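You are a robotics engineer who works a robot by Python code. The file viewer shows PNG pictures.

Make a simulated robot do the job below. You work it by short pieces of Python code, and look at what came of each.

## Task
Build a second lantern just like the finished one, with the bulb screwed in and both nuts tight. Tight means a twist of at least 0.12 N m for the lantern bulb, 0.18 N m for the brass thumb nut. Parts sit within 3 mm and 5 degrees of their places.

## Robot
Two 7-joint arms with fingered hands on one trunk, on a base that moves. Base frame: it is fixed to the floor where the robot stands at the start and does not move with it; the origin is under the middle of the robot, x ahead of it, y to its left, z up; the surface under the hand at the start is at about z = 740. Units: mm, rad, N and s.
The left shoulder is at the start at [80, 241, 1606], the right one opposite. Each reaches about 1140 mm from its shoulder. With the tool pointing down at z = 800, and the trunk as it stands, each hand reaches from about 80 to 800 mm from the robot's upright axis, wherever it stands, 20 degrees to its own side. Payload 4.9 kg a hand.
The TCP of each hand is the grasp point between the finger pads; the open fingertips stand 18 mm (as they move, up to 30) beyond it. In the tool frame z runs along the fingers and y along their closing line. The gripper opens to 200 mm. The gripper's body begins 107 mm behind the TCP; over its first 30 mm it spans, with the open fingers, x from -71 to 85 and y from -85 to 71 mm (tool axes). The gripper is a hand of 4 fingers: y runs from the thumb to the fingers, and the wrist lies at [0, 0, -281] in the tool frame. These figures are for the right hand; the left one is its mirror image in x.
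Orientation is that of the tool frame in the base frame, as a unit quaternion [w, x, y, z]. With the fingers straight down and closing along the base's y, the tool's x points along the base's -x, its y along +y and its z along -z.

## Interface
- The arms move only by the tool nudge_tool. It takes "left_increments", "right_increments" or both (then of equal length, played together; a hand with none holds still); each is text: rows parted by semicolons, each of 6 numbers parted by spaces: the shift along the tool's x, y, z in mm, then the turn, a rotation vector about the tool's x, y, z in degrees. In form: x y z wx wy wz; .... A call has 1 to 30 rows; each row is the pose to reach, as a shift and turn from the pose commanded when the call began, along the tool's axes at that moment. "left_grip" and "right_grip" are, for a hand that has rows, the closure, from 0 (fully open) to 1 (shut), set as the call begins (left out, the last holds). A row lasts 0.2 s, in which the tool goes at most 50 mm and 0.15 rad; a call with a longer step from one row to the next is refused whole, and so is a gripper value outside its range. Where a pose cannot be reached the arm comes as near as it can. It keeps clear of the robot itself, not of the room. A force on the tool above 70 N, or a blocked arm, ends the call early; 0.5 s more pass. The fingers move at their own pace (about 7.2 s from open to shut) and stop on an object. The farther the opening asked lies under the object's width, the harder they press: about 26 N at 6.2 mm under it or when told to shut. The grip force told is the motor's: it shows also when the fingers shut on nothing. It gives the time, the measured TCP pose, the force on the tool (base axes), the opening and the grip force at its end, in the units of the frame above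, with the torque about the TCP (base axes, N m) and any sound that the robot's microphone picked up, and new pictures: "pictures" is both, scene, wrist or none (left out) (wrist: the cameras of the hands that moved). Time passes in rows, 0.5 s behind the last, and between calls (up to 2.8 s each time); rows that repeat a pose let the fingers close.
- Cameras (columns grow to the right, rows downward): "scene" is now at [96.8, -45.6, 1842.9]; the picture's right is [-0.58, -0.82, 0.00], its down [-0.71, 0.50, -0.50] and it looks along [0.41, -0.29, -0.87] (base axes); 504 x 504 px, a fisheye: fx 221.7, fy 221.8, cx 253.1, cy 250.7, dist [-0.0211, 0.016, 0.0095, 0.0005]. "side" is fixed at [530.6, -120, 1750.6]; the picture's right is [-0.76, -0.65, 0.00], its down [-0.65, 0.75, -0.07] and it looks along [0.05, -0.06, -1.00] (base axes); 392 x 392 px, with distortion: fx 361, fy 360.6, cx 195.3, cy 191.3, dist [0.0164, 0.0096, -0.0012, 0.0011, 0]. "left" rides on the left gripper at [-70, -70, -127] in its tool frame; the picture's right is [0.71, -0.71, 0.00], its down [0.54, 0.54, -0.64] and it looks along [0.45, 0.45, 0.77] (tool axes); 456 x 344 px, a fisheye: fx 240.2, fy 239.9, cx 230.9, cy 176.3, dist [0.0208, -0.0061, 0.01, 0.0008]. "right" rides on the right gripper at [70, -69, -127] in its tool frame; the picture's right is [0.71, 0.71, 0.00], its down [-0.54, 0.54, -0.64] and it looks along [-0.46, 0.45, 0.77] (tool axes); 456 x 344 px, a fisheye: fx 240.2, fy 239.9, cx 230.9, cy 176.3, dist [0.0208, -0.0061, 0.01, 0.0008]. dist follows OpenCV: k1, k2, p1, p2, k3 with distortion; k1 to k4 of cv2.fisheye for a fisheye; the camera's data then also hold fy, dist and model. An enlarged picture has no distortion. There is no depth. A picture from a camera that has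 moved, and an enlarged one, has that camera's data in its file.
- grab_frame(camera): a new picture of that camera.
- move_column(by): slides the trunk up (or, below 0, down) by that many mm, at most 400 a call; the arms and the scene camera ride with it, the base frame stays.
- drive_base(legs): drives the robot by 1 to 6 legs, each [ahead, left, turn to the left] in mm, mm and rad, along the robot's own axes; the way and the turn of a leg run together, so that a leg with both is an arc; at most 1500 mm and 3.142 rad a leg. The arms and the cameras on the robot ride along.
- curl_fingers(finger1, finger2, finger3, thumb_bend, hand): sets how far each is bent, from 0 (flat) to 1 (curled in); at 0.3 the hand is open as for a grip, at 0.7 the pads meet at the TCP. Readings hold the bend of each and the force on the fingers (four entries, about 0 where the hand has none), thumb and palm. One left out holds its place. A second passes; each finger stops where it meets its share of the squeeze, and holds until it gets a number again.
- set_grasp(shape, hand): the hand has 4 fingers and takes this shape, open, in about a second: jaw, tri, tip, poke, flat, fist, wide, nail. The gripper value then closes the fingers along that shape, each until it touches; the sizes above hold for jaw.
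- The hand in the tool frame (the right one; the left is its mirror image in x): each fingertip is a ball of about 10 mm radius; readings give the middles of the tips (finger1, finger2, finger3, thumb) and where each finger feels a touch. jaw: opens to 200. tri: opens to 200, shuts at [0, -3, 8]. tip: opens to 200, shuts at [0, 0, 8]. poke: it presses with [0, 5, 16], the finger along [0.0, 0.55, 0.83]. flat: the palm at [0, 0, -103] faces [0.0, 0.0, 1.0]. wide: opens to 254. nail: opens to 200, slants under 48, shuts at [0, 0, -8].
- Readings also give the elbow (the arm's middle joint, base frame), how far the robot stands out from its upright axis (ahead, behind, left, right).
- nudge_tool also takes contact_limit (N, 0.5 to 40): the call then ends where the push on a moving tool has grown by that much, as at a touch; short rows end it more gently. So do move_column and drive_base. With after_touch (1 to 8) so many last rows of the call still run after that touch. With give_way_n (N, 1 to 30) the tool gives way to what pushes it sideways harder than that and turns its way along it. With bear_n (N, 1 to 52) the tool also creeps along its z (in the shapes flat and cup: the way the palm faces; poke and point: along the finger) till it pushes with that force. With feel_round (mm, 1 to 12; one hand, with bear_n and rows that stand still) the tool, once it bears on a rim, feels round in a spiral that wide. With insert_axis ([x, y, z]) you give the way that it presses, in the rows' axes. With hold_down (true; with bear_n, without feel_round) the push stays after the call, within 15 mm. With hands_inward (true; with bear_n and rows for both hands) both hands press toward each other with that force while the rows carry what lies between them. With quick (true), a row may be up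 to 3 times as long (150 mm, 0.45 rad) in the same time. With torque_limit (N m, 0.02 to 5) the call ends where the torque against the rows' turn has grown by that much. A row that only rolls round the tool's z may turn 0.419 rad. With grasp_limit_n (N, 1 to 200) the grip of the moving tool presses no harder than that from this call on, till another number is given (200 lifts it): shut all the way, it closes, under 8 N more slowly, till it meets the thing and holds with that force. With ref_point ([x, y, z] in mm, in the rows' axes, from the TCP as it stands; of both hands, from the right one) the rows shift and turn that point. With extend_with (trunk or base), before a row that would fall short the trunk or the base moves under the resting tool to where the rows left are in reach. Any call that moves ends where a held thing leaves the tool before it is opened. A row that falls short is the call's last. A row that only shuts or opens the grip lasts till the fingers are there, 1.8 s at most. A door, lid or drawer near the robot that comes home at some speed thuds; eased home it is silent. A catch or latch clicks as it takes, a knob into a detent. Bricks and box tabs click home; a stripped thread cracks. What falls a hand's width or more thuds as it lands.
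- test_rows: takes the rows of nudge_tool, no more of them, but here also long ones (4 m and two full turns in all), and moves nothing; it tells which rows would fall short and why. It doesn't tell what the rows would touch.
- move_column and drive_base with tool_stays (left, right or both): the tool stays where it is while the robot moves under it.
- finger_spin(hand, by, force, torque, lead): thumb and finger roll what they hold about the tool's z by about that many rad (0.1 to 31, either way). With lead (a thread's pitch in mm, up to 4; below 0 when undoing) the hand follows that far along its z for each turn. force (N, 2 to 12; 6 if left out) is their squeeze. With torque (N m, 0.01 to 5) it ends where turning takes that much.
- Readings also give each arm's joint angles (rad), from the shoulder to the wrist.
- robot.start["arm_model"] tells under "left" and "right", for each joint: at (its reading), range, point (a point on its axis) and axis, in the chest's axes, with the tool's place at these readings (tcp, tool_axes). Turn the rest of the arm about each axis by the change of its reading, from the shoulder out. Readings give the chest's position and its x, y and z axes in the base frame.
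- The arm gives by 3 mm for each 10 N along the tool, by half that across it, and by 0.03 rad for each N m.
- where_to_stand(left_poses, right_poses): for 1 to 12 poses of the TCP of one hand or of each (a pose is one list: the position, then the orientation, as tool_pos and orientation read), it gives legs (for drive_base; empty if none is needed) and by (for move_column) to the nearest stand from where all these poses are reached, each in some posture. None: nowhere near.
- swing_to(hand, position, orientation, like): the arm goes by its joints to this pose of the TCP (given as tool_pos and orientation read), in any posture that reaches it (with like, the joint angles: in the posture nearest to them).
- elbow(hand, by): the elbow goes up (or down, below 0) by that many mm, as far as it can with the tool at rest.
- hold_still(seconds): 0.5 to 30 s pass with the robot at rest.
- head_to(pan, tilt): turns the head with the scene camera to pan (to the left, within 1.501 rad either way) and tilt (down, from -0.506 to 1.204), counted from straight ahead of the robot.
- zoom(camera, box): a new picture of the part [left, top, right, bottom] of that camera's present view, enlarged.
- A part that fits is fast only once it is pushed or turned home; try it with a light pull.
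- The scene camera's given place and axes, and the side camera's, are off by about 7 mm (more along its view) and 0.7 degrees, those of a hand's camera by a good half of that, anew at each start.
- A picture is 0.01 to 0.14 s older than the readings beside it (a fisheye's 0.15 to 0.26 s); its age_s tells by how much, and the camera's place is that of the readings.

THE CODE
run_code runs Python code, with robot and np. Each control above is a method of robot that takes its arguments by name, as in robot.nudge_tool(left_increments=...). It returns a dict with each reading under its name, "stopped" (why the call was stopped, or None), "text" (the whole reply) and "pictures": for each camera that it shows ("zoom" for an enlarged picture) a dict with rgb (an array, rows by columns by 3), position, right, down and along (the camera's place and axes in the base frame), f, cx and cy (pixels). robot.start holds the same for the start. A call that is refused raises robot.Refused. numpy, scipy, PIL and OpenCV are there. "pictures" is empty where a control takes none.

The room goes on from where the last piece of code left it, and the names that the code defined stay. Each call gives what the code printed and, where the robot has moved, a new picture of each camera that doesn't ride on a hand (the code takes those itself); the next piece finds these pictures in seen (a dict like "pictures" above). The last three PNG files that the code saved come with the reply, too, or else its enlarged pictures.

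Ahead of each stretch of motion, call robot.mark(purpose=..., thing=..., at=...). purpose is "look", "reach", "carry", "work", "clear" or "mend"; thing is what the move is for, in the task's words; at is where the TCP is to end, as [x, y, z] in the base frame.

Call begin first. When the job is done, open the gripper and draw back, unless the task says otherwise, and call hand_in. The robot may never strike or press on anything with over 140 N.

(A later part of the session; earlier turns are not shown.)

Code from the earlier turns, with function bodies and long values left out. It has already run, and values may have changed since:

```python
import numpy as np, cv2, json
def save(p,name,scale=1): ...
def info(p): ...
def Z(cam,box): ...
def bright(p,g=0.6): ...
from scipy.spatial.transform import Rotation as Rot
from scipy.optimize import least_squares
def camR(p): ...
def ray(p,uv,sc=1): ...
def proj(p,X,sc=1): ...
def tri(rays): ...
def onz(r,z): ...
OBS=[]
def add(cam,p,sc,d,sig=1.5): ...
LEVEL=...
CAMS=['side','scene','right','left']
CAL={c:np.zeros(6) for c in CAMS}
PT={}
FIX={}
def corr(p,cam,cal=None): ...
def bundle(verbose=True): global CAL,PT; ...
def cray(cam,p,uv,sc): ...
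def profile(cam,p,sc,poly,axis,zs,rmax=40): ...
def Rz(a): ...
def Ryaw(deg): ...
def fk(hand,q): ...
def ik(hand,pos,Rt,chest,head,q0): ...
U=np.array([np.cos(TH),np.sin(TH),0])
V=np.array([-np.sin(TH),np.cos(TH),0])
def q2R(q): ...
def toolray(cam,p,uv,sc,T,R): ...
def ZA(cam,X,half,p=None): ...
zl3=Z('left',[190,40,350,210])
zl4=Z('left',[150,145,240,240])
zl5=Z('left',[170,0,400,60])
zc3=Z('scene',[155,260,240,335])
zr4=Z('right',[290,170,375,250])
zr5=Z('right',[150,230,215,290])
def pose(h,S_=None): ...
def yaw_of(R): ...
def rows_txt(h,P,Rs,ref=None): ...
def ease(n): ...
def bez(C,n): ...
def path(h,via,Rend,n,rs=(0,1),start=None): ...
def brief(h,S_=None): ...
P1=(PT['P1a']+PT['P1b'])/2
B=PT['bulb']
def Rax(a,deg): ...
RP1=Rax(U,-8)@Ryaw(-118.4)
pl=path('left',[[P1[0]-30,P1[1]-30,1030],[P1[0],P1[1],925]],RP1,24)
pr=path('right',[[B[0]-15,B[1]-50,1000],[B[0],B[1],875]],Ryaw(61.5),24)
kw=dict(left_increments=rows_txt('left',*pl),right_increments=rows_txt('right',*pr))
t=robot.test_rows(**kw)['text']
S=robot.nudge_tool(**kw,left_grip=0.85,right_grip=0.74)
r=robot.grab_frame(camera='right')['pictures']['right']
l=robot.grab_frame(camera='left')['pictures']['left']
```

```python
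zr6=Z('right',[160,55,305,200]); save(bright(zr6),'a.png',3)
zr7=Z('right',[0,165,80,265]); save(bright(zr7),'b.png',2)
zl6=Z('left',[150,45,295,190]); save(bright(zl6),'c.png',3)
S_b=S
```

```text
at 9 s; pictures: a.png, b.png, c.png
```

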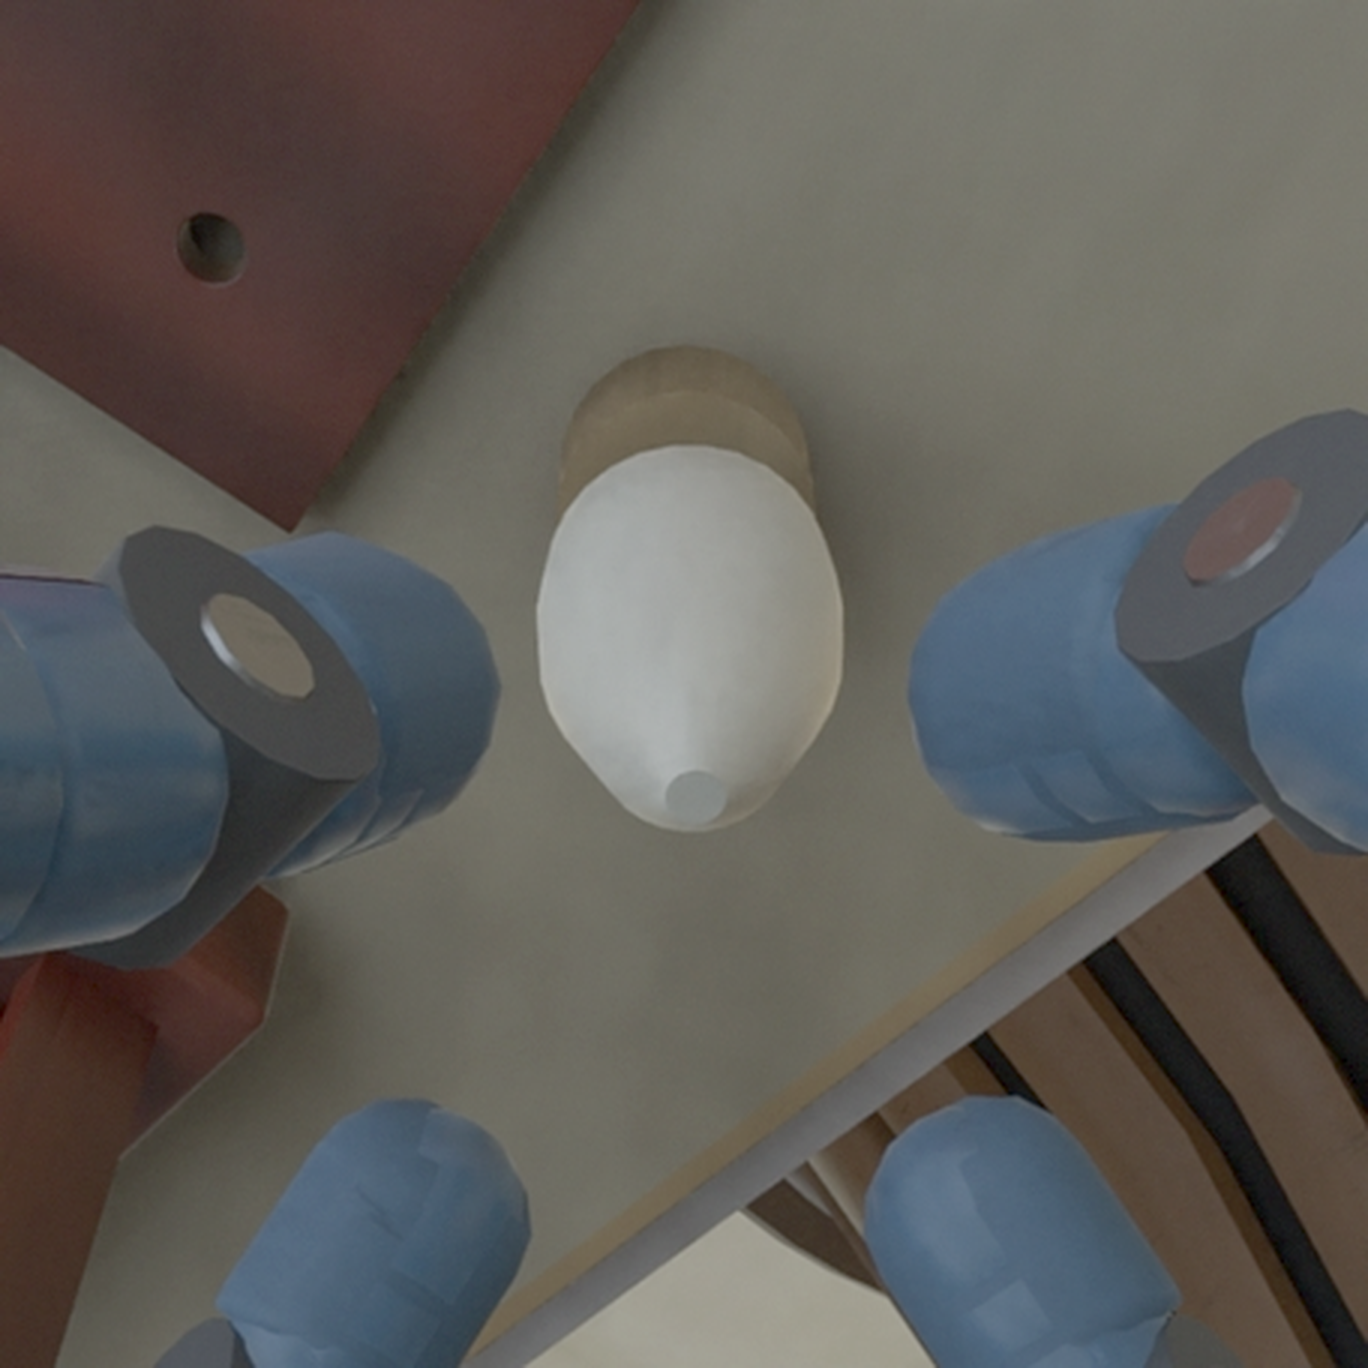

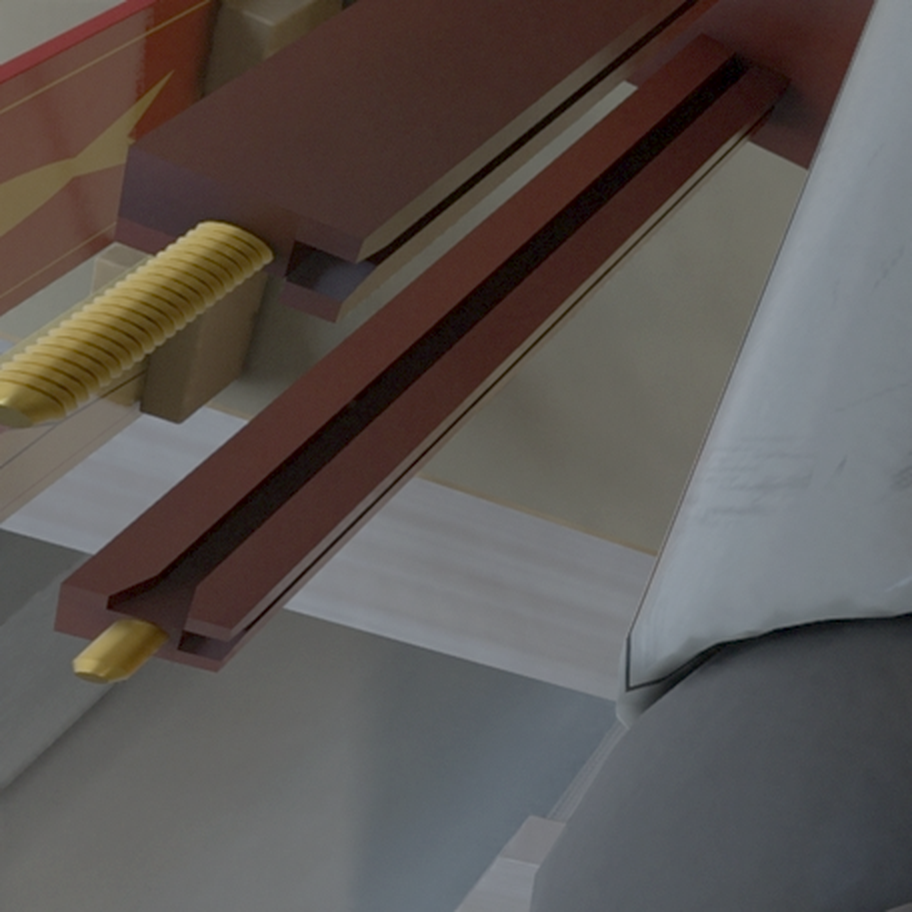

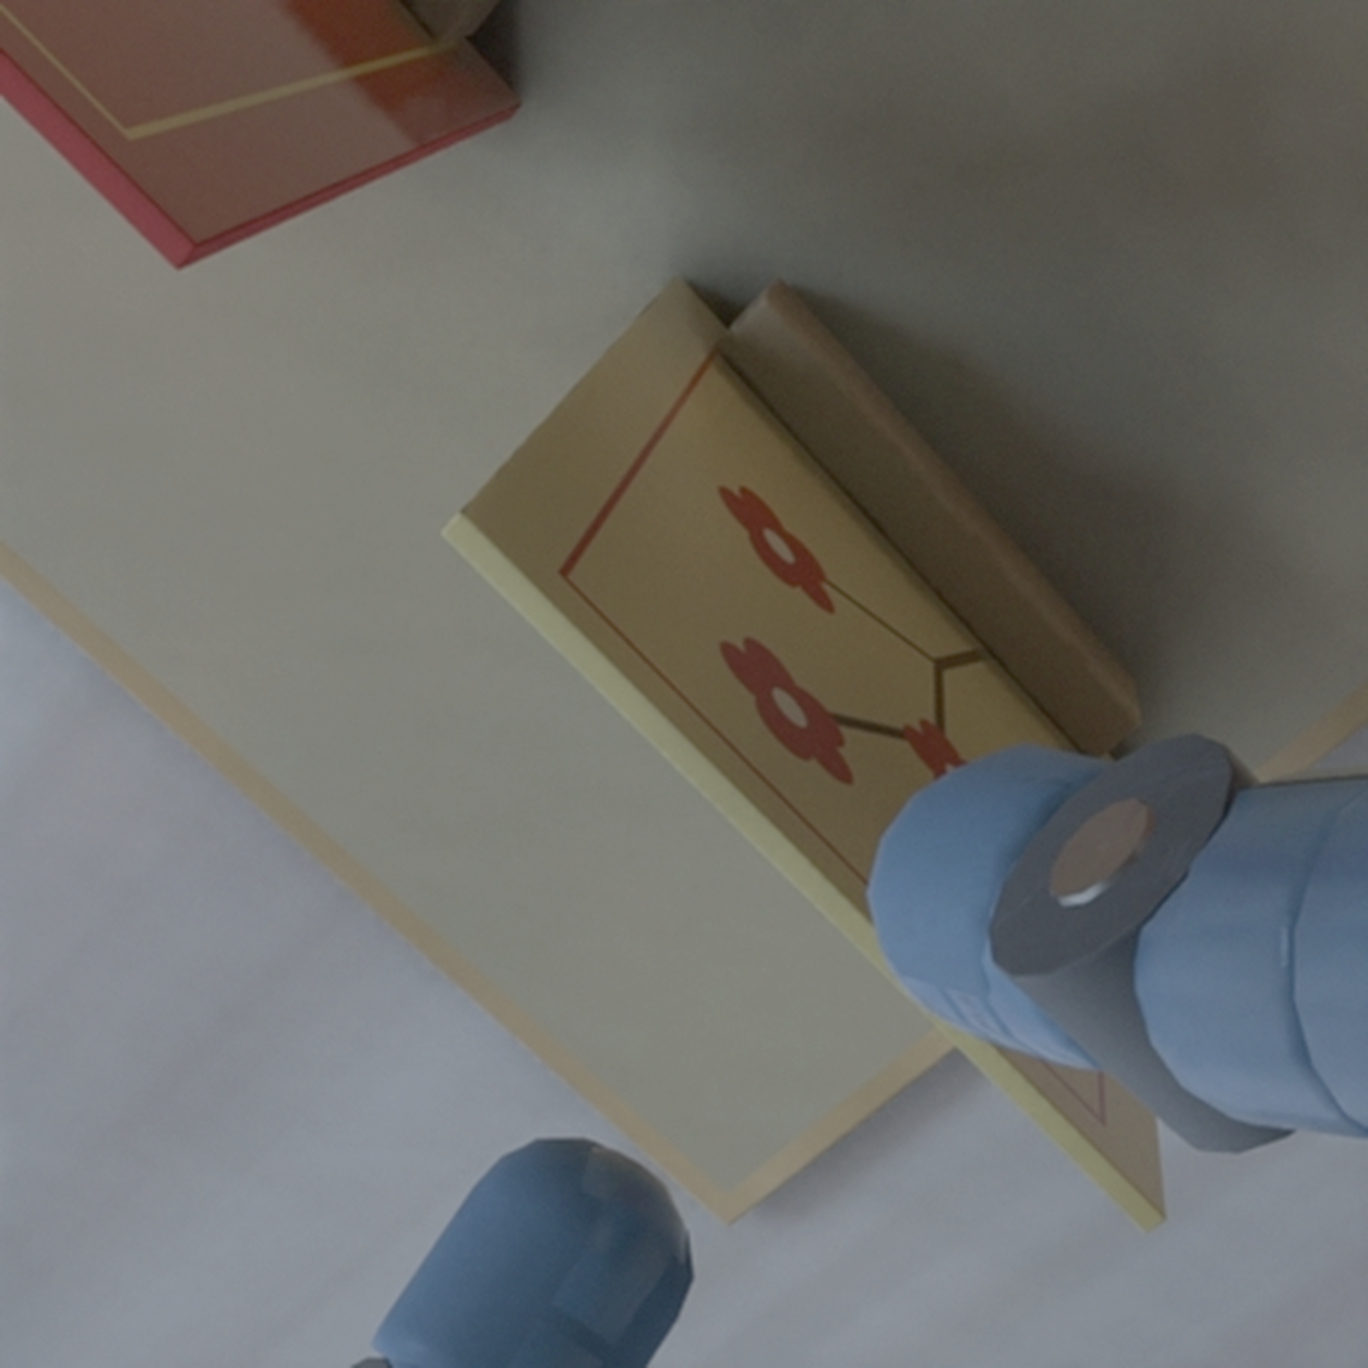

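```python
zr8=Z('right',[130,150,340,300]); save(bright(zr8),'a.png',3)
zr9=Z('right',[60,0,200,90]); save(bright(zr9),'b.png',2.5)
zs8=Z('side',[245,110,325,190]); save(bright(zs8),'c.png',2.5)
```

```text
at 9 s; pictures: a.png, b.png, c.png
```

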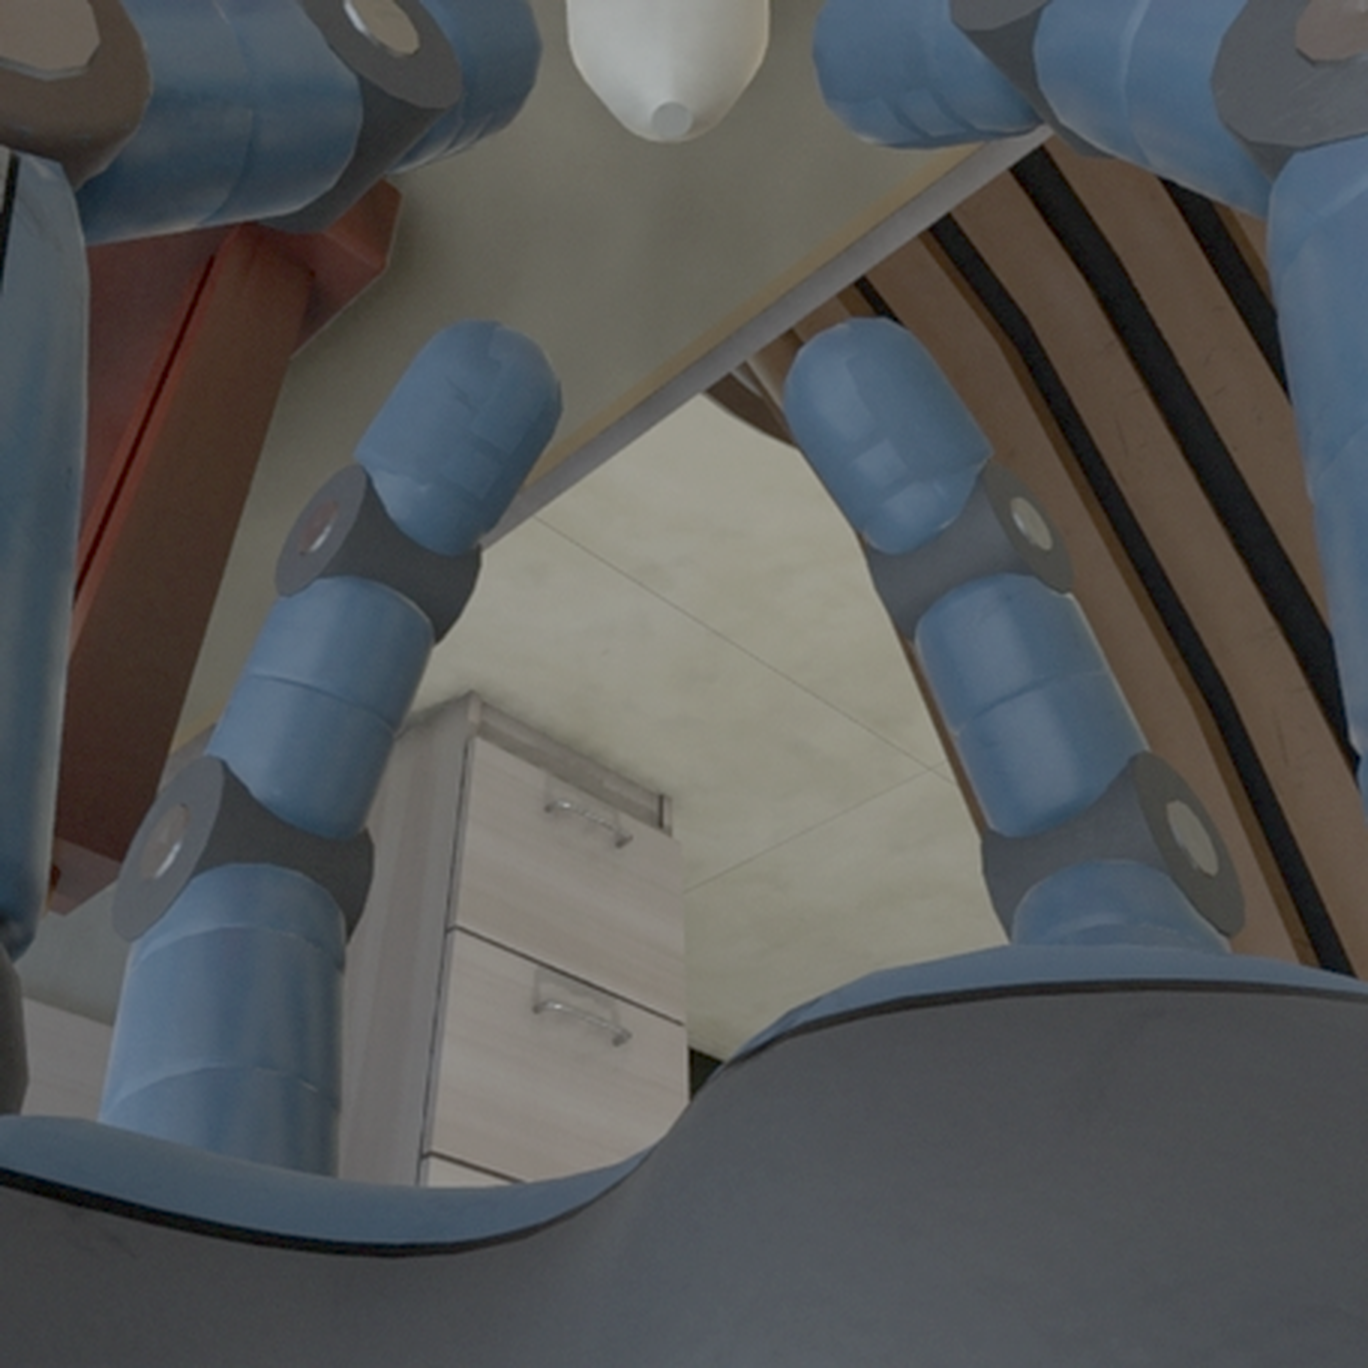

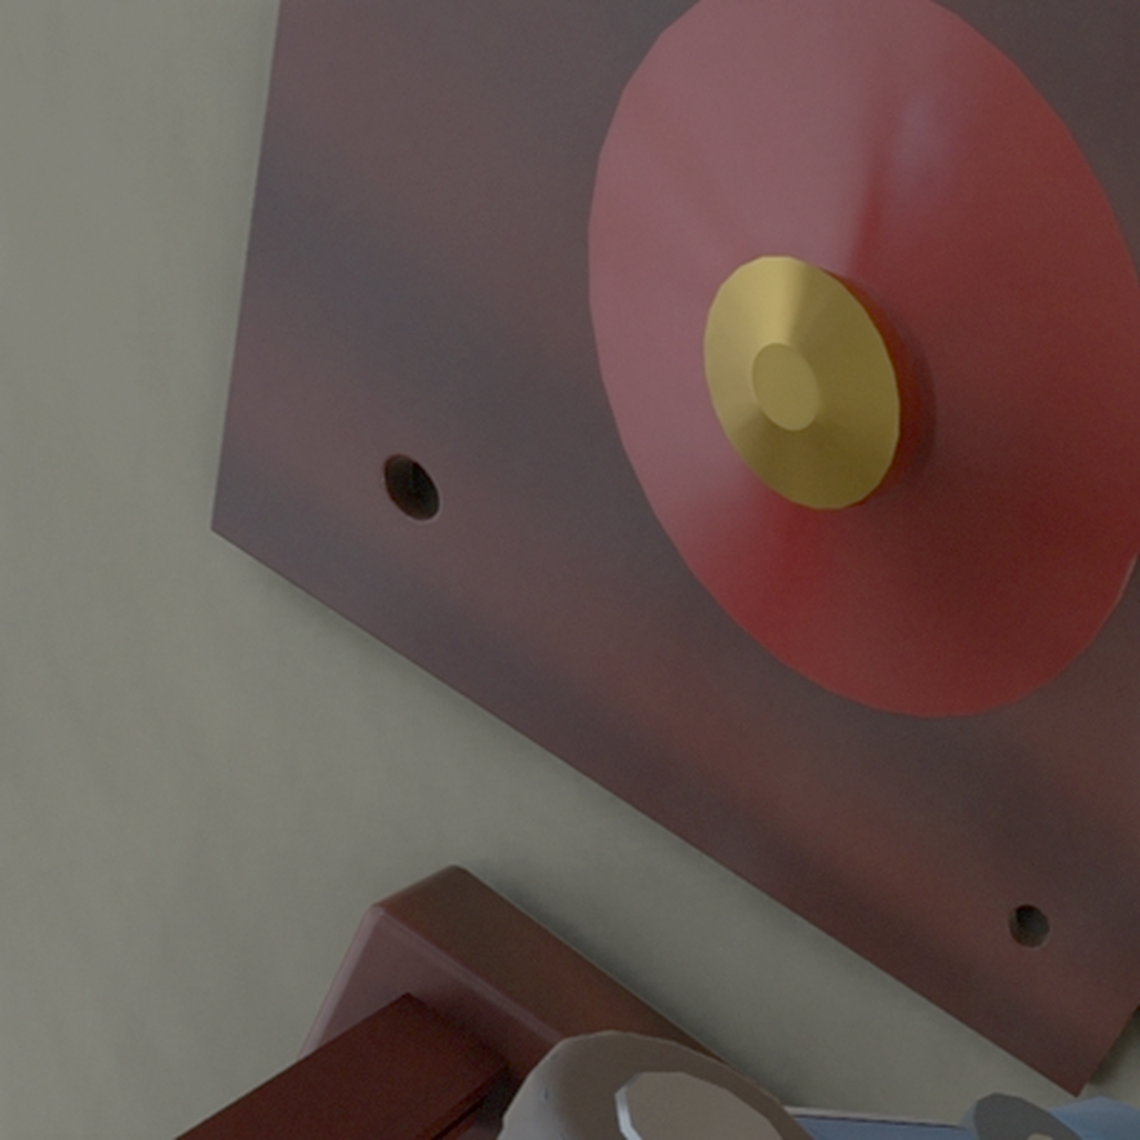

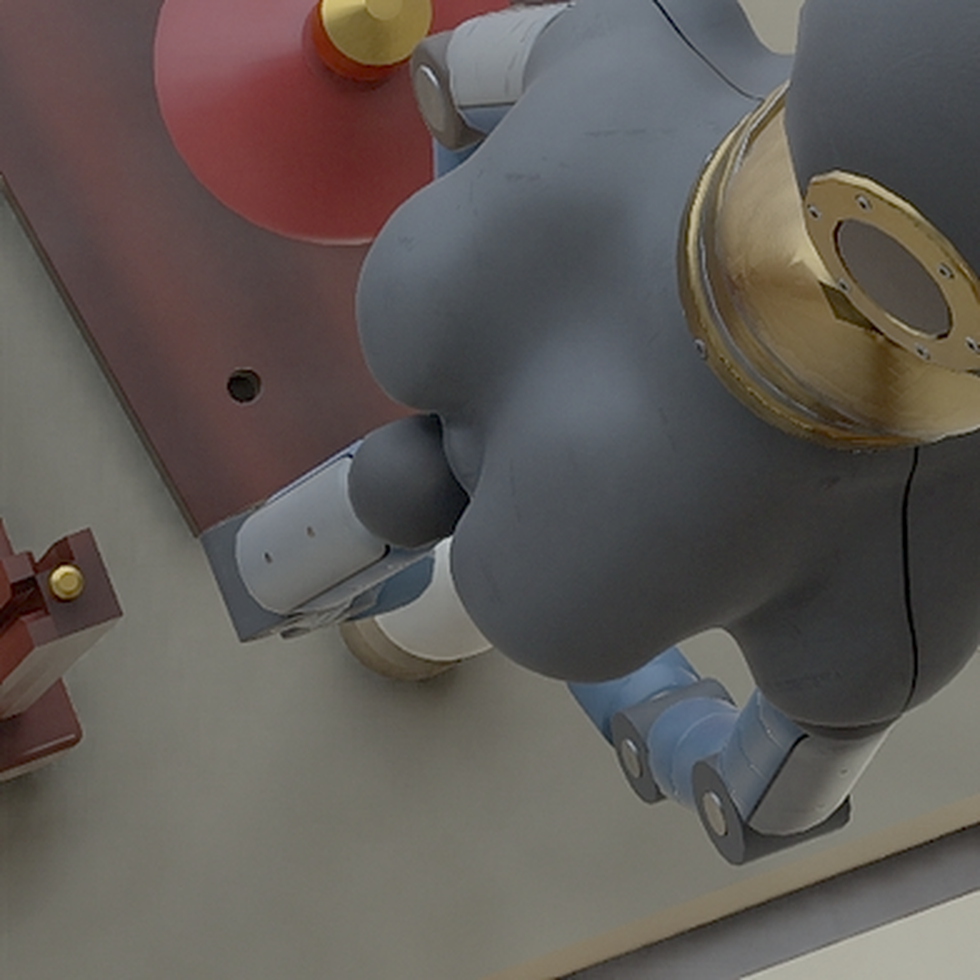

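```python
add('right',zr6,3,{'bulb':(695,797),'h4':(212,249),'r4':(292,532)},2)
add('right',zr7,2,{'BL':(87,673),'BR':(8,415)},3)
add('right',zr9,2.5,{'knob':(786,386),'h1':(412,487),'r1':(211,528)},2)
add('left',zl6,3,{'P1b':(451,522),'P1a':(1157,1226),'P2a':(187,258),'mBL':(729,1225),'f2':(789,707),'f4':(778,546)},2)
TOBS=[]  # camera, pic, scale, uv, point in base by the same reading
def addtip(cam,p,sc,d,S_):
    T,R=pose(cam,S_)
    for i,uv in d.items(): TOBS.append((cam,info(p),sc,np.array(uv,float),T+R@np.array(S_[cam+'_fingertips'][i])))
addtip('right',zr6,3,{2:(411,1218),1:(985,1216),3:(355,677),0:(1053,697)},S)
addtip('left',zl6,3,{1:(567,1264),3:(1010,888)},S)
def bundle(verbose=True):
    global CAL,PT,VIEW
    from scipy.sparse import lil_matrix
    names=sorted({o[3] for o in OBS}); views=sorted({(o[0],tuple(o[1]['position'])) for o in OBS}); nv=len(views)
    pre=[]
    for cam,p,sc,k,uv,sig in OBS:
        o,d=ray(p,uv,sc); R=camR(p); dc=R.T@d
        o2,d2=ray(p,uv+[1,0],sc); o3,d3=ray(p,uv+[0,1],sc)
        a=max(np.linalg.norm(d2-d),np.linalg.norm(d3-d))*sig
        a=np.hypot(a,0.0001 if cam=='side' else 0.0003 if cam=='scene' else 0.0006)
        pre.append((CAMS.index(cam),o,R,dc,names.index(k),a,views.index((cam,tuple(p['position'])))))
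    X0=[]
    for k in names:
        if k in PT: X0.append(PT[k]); continue
        rs=[ray(o[1],o[4],o[2]) for o in OBS if o[3]==k]
        X0.append(tri(rs)[0] if len({tuple(r[0]) for r in rs})>1 else onz(rs[0],850))
    ci,O,RR,DC,ki,A,vi=[np.array([q[j] for q in pre]) for j in range(7)]
    tp=[(CAMS.index(c),camR(p).T@(X-p['position']),camR(p).T@ray(p,uv,sc)[1]) for c,p,sc,uv,X in TOBS]
    SV=np.array([[.01]*3+[.001]*3 if v[0]=='side' else [1.]*3+[.1]*3 if v[0]=='scene' else [.7]*3+[.12]*3 for v in views])
    n0=24+6*nv
    def res(x,det=False):
        C=x[:24].reshape(4,6);W=x[24:n0].reshape(nv,6);X=x[n0:].reshape(-1,3)
        D=C[ci]+W[vi]
        Rc=Rot.from_rotvec(np.radians(D[:,3:])).as_matrix()
        v=np.einsum('nji,nj->ni',RR,X[ki]-O)-D[:,:3]; v=np.einsum('nji,nj->ni',Rc,v); dist=np.linalg.norm(v,axis=1)[:,None]
        e=v/dist-DC
        te=[]
        for c,Xc,dc in tp:
            w=Rot.from_rotvec(np.radians(C[c,3:])).as_matrix().T@(Xc-C[c,:3]); te.append((w-dc*np.linalg.norm(w))/0.6)
        if det: return np.linalg.norm(e*dist,axis=1),np.linalg.norm(te,axis=1)*.6
        out=[(e/A[:,None]).ravel(),np.ravel(te),(W/SV).ravel()]
        Sg=np.array([[4,4,14,.4,.4,.4]]*2+[[2.3,2.3,7,.23,.23,.23]]*2)
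        out.append((C/Sg).ravel())
        for g in LEVEL:
            z=np.array([X[names.index(k),2] for k in g if k in names]); out.append((z-z.mean())/0.15)
        for k,(P,s) in FIX.items():
            if k in names: out.append((X[names.index(k)]-P)/np.array(s))
        return np.concatenate(out)
    s=least_squares(res,np.concatenate([np.concatenate([CAL[c] for c in CAMS]),np.zeros(6*nv),np.ravel(X0)]),loss='soft_l1',f_scale=2.5,max_nfev=30)
    cov=np.linalg.pinv(s.jac.T@s.jac); sd=np.sqrt(np.diag(cov))
    CAL={c:s.x[6*i:6*i+6] for i,c in enumerate(CAMS)}; PT={k:s.x[n0+3*i:n0+3+3*i] for i,k in enumerate(names)}
    VIEW={v:s.x[24+6*i:30+6*i] for i,v in enumerate(views)}
    e,te=res(s.x,True)
    print('cost',s.cost,'rms mm',np.sqrt((e**2).mean()),[(o[0],o[3],round(float(x),1)) for o,x in zip(OBS,e) if x>0.9],'tips',te)
    for i,c in enumerate(CAMS): print(c,CAL[c],sd[6*i:6*i+6])
    for v in views: print('  view',v[0],np.array(v[1]),VIEW[v])
    for i,k in enumerate(names):
        if verbose is True or k in verbose: print(k,PT[k],sd[n0+3*i:n0+3+3*i])
bundle()
T,R=pose('right')
print('bulb tip in tool',R.T@(onz(cray('right',zr6,(695,797),3),PT['bulb'][2])-T))
for n,uv,off in [('dip',(320,525),-11),('pip',(163,843),-12.5)]:
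    o,d=toolray('right',zr8,uv,3,T,R); print(n,o+d*(off-o[1])/d[1])
print('pip pin f2?',R.T@(tri([cray('right',zr8,(1192,837),3),cray('side',zs8,(712,814),2.5)])[0]-T))
for uv in [(200,535),(241,641)]: print('knuckle corner',R.T@(onz(cray('side',zs8,uv,2.5),T[2]+45)-T))
for uv in [(90,528),(123,612),(38,645),(20,550)]: X=onz(cray('side',zs8,uv,2.5),908)-PT['sock']; print('post corner',X@U,X@V)
```

```text
cost 49.74968940115501 rms mm 0.2989680988330107 [('scene', 'mFL', 1.0)] tips [0.77 0.41 0.68 0.92 1.43 1.21]
side [ 0.79  1.98  5.06  0.02  0.06 -0.29] [1.41 1.4  1.54 0.09 0.09 0.08]
scene [  2.21   2.89 -24.81   0.4   -0.1   -0.34] [1.95 1.98 1.95 0.11 0.11 0.11]
right [-2.02  2.27  0.16 -0.44  0.12  0.19] [0.45 0.47 0.96 0.11 0.11 0.1 ]
left [0.08 2.57 4.01 0.38 0.01 0.17] [0.51 0.57 1.02 0.12 0.12 0.11]
  view left [ 654.5  -16.4 1153.3] [-0.62  0.07 -0.7   0.08 -0.12 -0.02]
  view left [ 699.9 -418.9 1152.8] [ 0.54  1.23  0.88 -0.02  0.12  0.03]
  view left [ 793.8 -109.8 1060.4] [ 0.02 -0.65 -0.54 -0.   -0.01  0.03]
  view right [ 233.7 -878.3 1133.1] [-0.01 -0.29  0.05  0.08 -0.06 -0.  ]
  view right [ 434.6 -631.5 1132.7] [-0.21 -0.33 -0.44  0.01 -0.    0.03]
  view right [ 490.7 -492.  1002.8] [-1.9  -1.33 -0.17 -0.03 -0.03  0.03]
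  view scene [  96.8  -45.6 1842.9] [ 0.14 -0.25  0.29  0.04 -0.02  0.03]
  view scene [ 182.1 -204.9 1842.7] [-0.    0.43 -0.4  -0.01  0.01 -0.05]
  view side [ 530.6 -120.  1750.6] [ 0.  0.  0.  0.  0. -0.]
BL [ 674.05 -265.08  918.82] [0.52 0.56 0.95]
BR [ 621.27 -361.43  934.08] [0.48 0.54 0.92]
FL [ 577.37 -212.46  934.03] [0.52 0.57 0.93]
FR [ 524.78 -309.1   918.88] [0.51 0.56 0.94]
P1a [900.93 -52.35 877.35] [0.83 0.77 1.05]
P1b [ 853.11 -140.38  877.33] [0.71 0.67 1.05]
P2a [ 838.86 -166.57  877.32] [0.69 0.68 1.05]
P2b [ 791.17 -254.19  877.33] [0.66 0.65 1.04]
P3a [725.06  43.21 877.34] [0.85 0.87 1.05]
P3b [677.09 -44.67 877.33] [0.64 0.67 1.05]
P4a [662.95 -71.09 877.34] [0.62 0.65 1.05]
P4b [ 615.18 -158.81  877.36] [0.57 0.6  1.04]
bulb [ 461.3  -393.77  829.84] [0.56 0.61 1.01]
f1 [884.43 -77.36 853.05] [1.43 0.8  2.75]
f2 [ 869.04 -105.87  850.36] [1.15 0.71 2.5 ]
f3 [881.37 -82.53 821.  ] [1.44 0.8  2.85]
f4 [ 864.42 -112.53  808.65] [1.04 0.74 2.36]
h1 [ 625.97 -445.5   755.22] [0.62 0.63 1.04]
h2 [ 587.36 -548.58  755.24] [0.65 0.69 1.04]
h3 [ 484.33 -509.84  755.25] [0.63 0.68 1.04]
h4 [ 522.8  -406.77  755.26] [0.58 0.62 1.04]
knob [ 555.29 -477.5   802.31] [0.57 0.62 1.06]
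mBL [1003.63  -86.22  746.9 ] [1.28 0.92 1.74]
mFL [635.61 113.82 746.92] [0.96 1.24 1.73]
n1 [ 772.96 -431.86  762.37] [0.78 0.7  1.21]
n2 [ 751.44 -386.87  762.38] [0.74 0.69 1.21]
r1 [ 657.33 -430.67  755.2 ] [0.64 0.63 1.04]
r2 [ 601.43 -580.11  755.22] [0.69 0.72 1.04]
r3 [ 452.22 -524.02  755.2 ] [0.64 0.69 1.04]
r4 [ 507.99 -375.05  755.2 ] [0.59 0.62 1.04]
sock [ 599.2  -286.85  801.7 ] [0.56 0.59 1.07]
bulb tip in tool [-4.15  3.83 47.36]
dip [-53.63 -11.   -11.09]
pip [-68.75 -12.5  -49.39]
pip pin f2? [ -1.49  75.   -39.9 ]
knuckle corner [-83.07 -12.4  -45.4 ]
knuckle corner [-83.12   9.04 -45.3 ]
post corner -45.81133254143294 -64.926131028354
post corner -63.15125909596962 -65.04364726480257
post corner -63.466738762837224 -47.531118335822455
post corner -45.145058285436576 -50.838867509467384
at 9 s; pictures: none, as the robot has not moved
```

```python
def go(h,via,Rend,n,grip=None,rs=(0,1),hold=0,**k):
    global S
    P,Rs=path(h,via,Rend,n,rs); P=list(P)+[P[-1]]*hold; Rs=Rs+[Rs[-1]]*hold
    kw={h+'_increments':rows_txt(h,P,Rs)}
    if grip is not None: kw[h+'_grip']=grip
    S=robot.nudge_tool(**kw,**k); brief(h); return S
def mark(p,t,at): robot.mark(purpose=p,thing=t,at=[round(float(x),1) for x in at])
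tg=[461.3,-394.3,799.5]
mark('reach','lantern bulb',tg)
go('right',[[461.3,-394.3,850],tg],Ryaw(61.5),7)
zr10=Z('right',[140,85,325,270]); save(bright(zr10),'a.png',3); S_c=S
```

```text
t 10.8 stopped: None | pos [ 464.9 -393.2  799. ] yaw 61.6 z-axis [    5.    -1. -1000.] | F [0.2, 0.6, 0.7] M [0.0, -0.03, 0.02] | w 51.4 ff 0.0 [0.0, 0.0, 0.0, 0.1, 0.1, 0.0]
   tips [[35.4, 0.3, 7.7], [0.1, 36.4, 8.2], [-36.8, 0.4, 7.7], [0.7, -36.8, 8.9]] q [-0.094, -0.164, -0.244, 1.641, -0.04, -1.471, -2.752] chest z 1606.6
   extra {"right joints allow a turn about the tool's z of": [6.283, -0.175]}
at 11 s; pictures: scene, side, a.png
```

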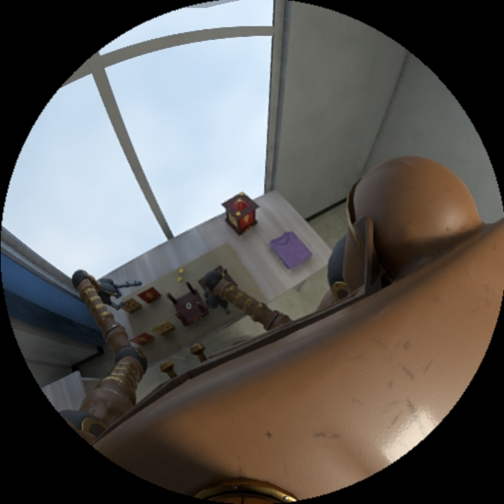

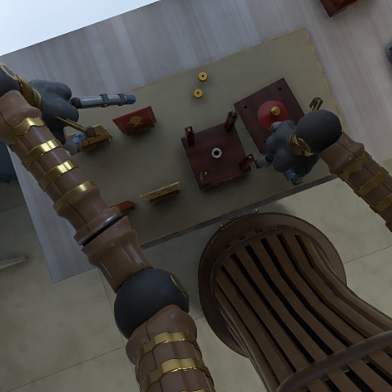

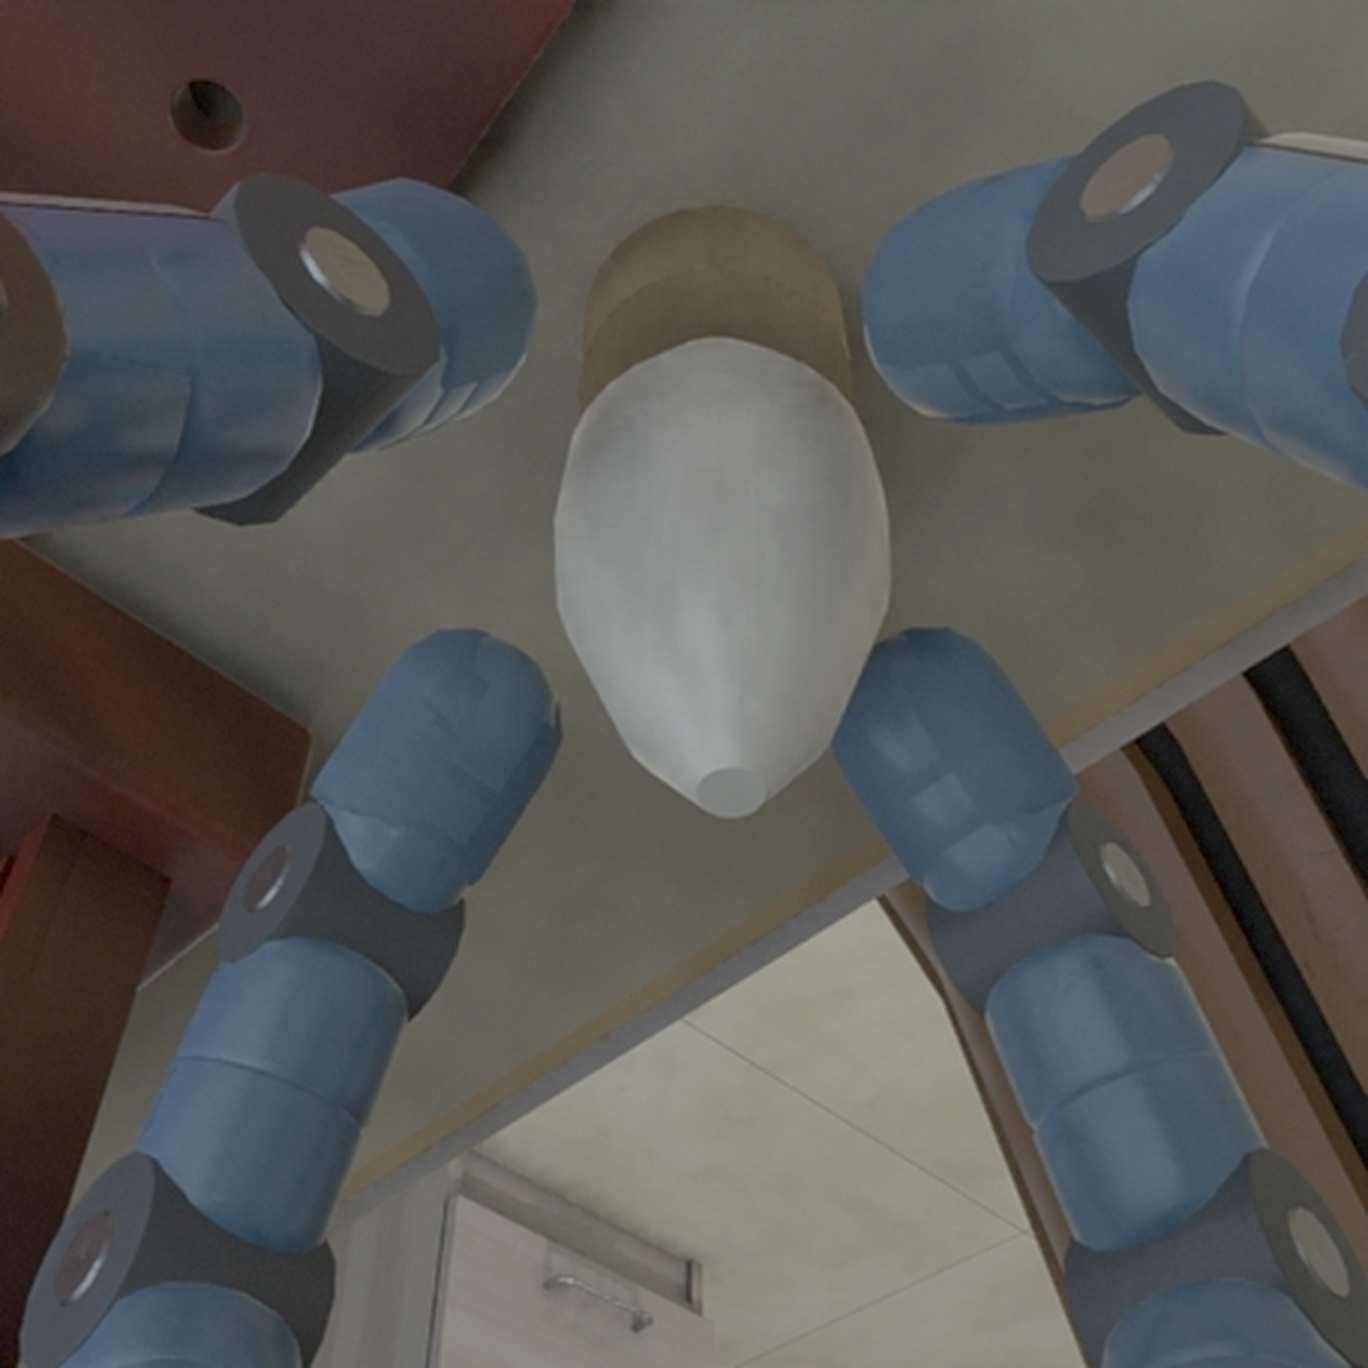

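```python
zr11=Z('right',[140,85,325,270]); print(zr10['position'],zr11['position'],np.abs(zr11['rgb'].astype(int)-zr10['rgb']).mean())
def shift(a,b):
    g=lambda p:cv2.cvtColor(p['rgb'],cv2.COLOR_RGB2GRAY).astype(np.float32)[100:290,180:300]
    return cv2.phaseCorrelate(g(a),g(b))
print(shift(zr10,zr11))
T,R=pose('right')
o,d=toolray('right',zr10,(731,792),3,T,R)
for z in (-29,-31,-33): print(o+d*(z-o[2])/d[2])
r=robot.grab_frame(camera='right')['pictures']['right']; save(bright(r),'a.png',2)
zr12=Z('right',[60,10,200,150]); save(bright(zr12),'b.png',2.5)
zc4=ZA('scene',[462,-394,815],24); save(bright(zc4),'c.png',2)
```

```text
[ 490.2 -487.2  923.8] [ 490.2 -487.2  923.8] 4.884632771622037
((-0.02536733751064446, 0.018727427799476004), 0.9273971493045489)
[  3.55   3.44 -29.  ]
[  4.88   1.97 -31.  ]
[  6.2   0.5 -33. ]
at 11 s; pictures: a.png, b.png, c.png
```

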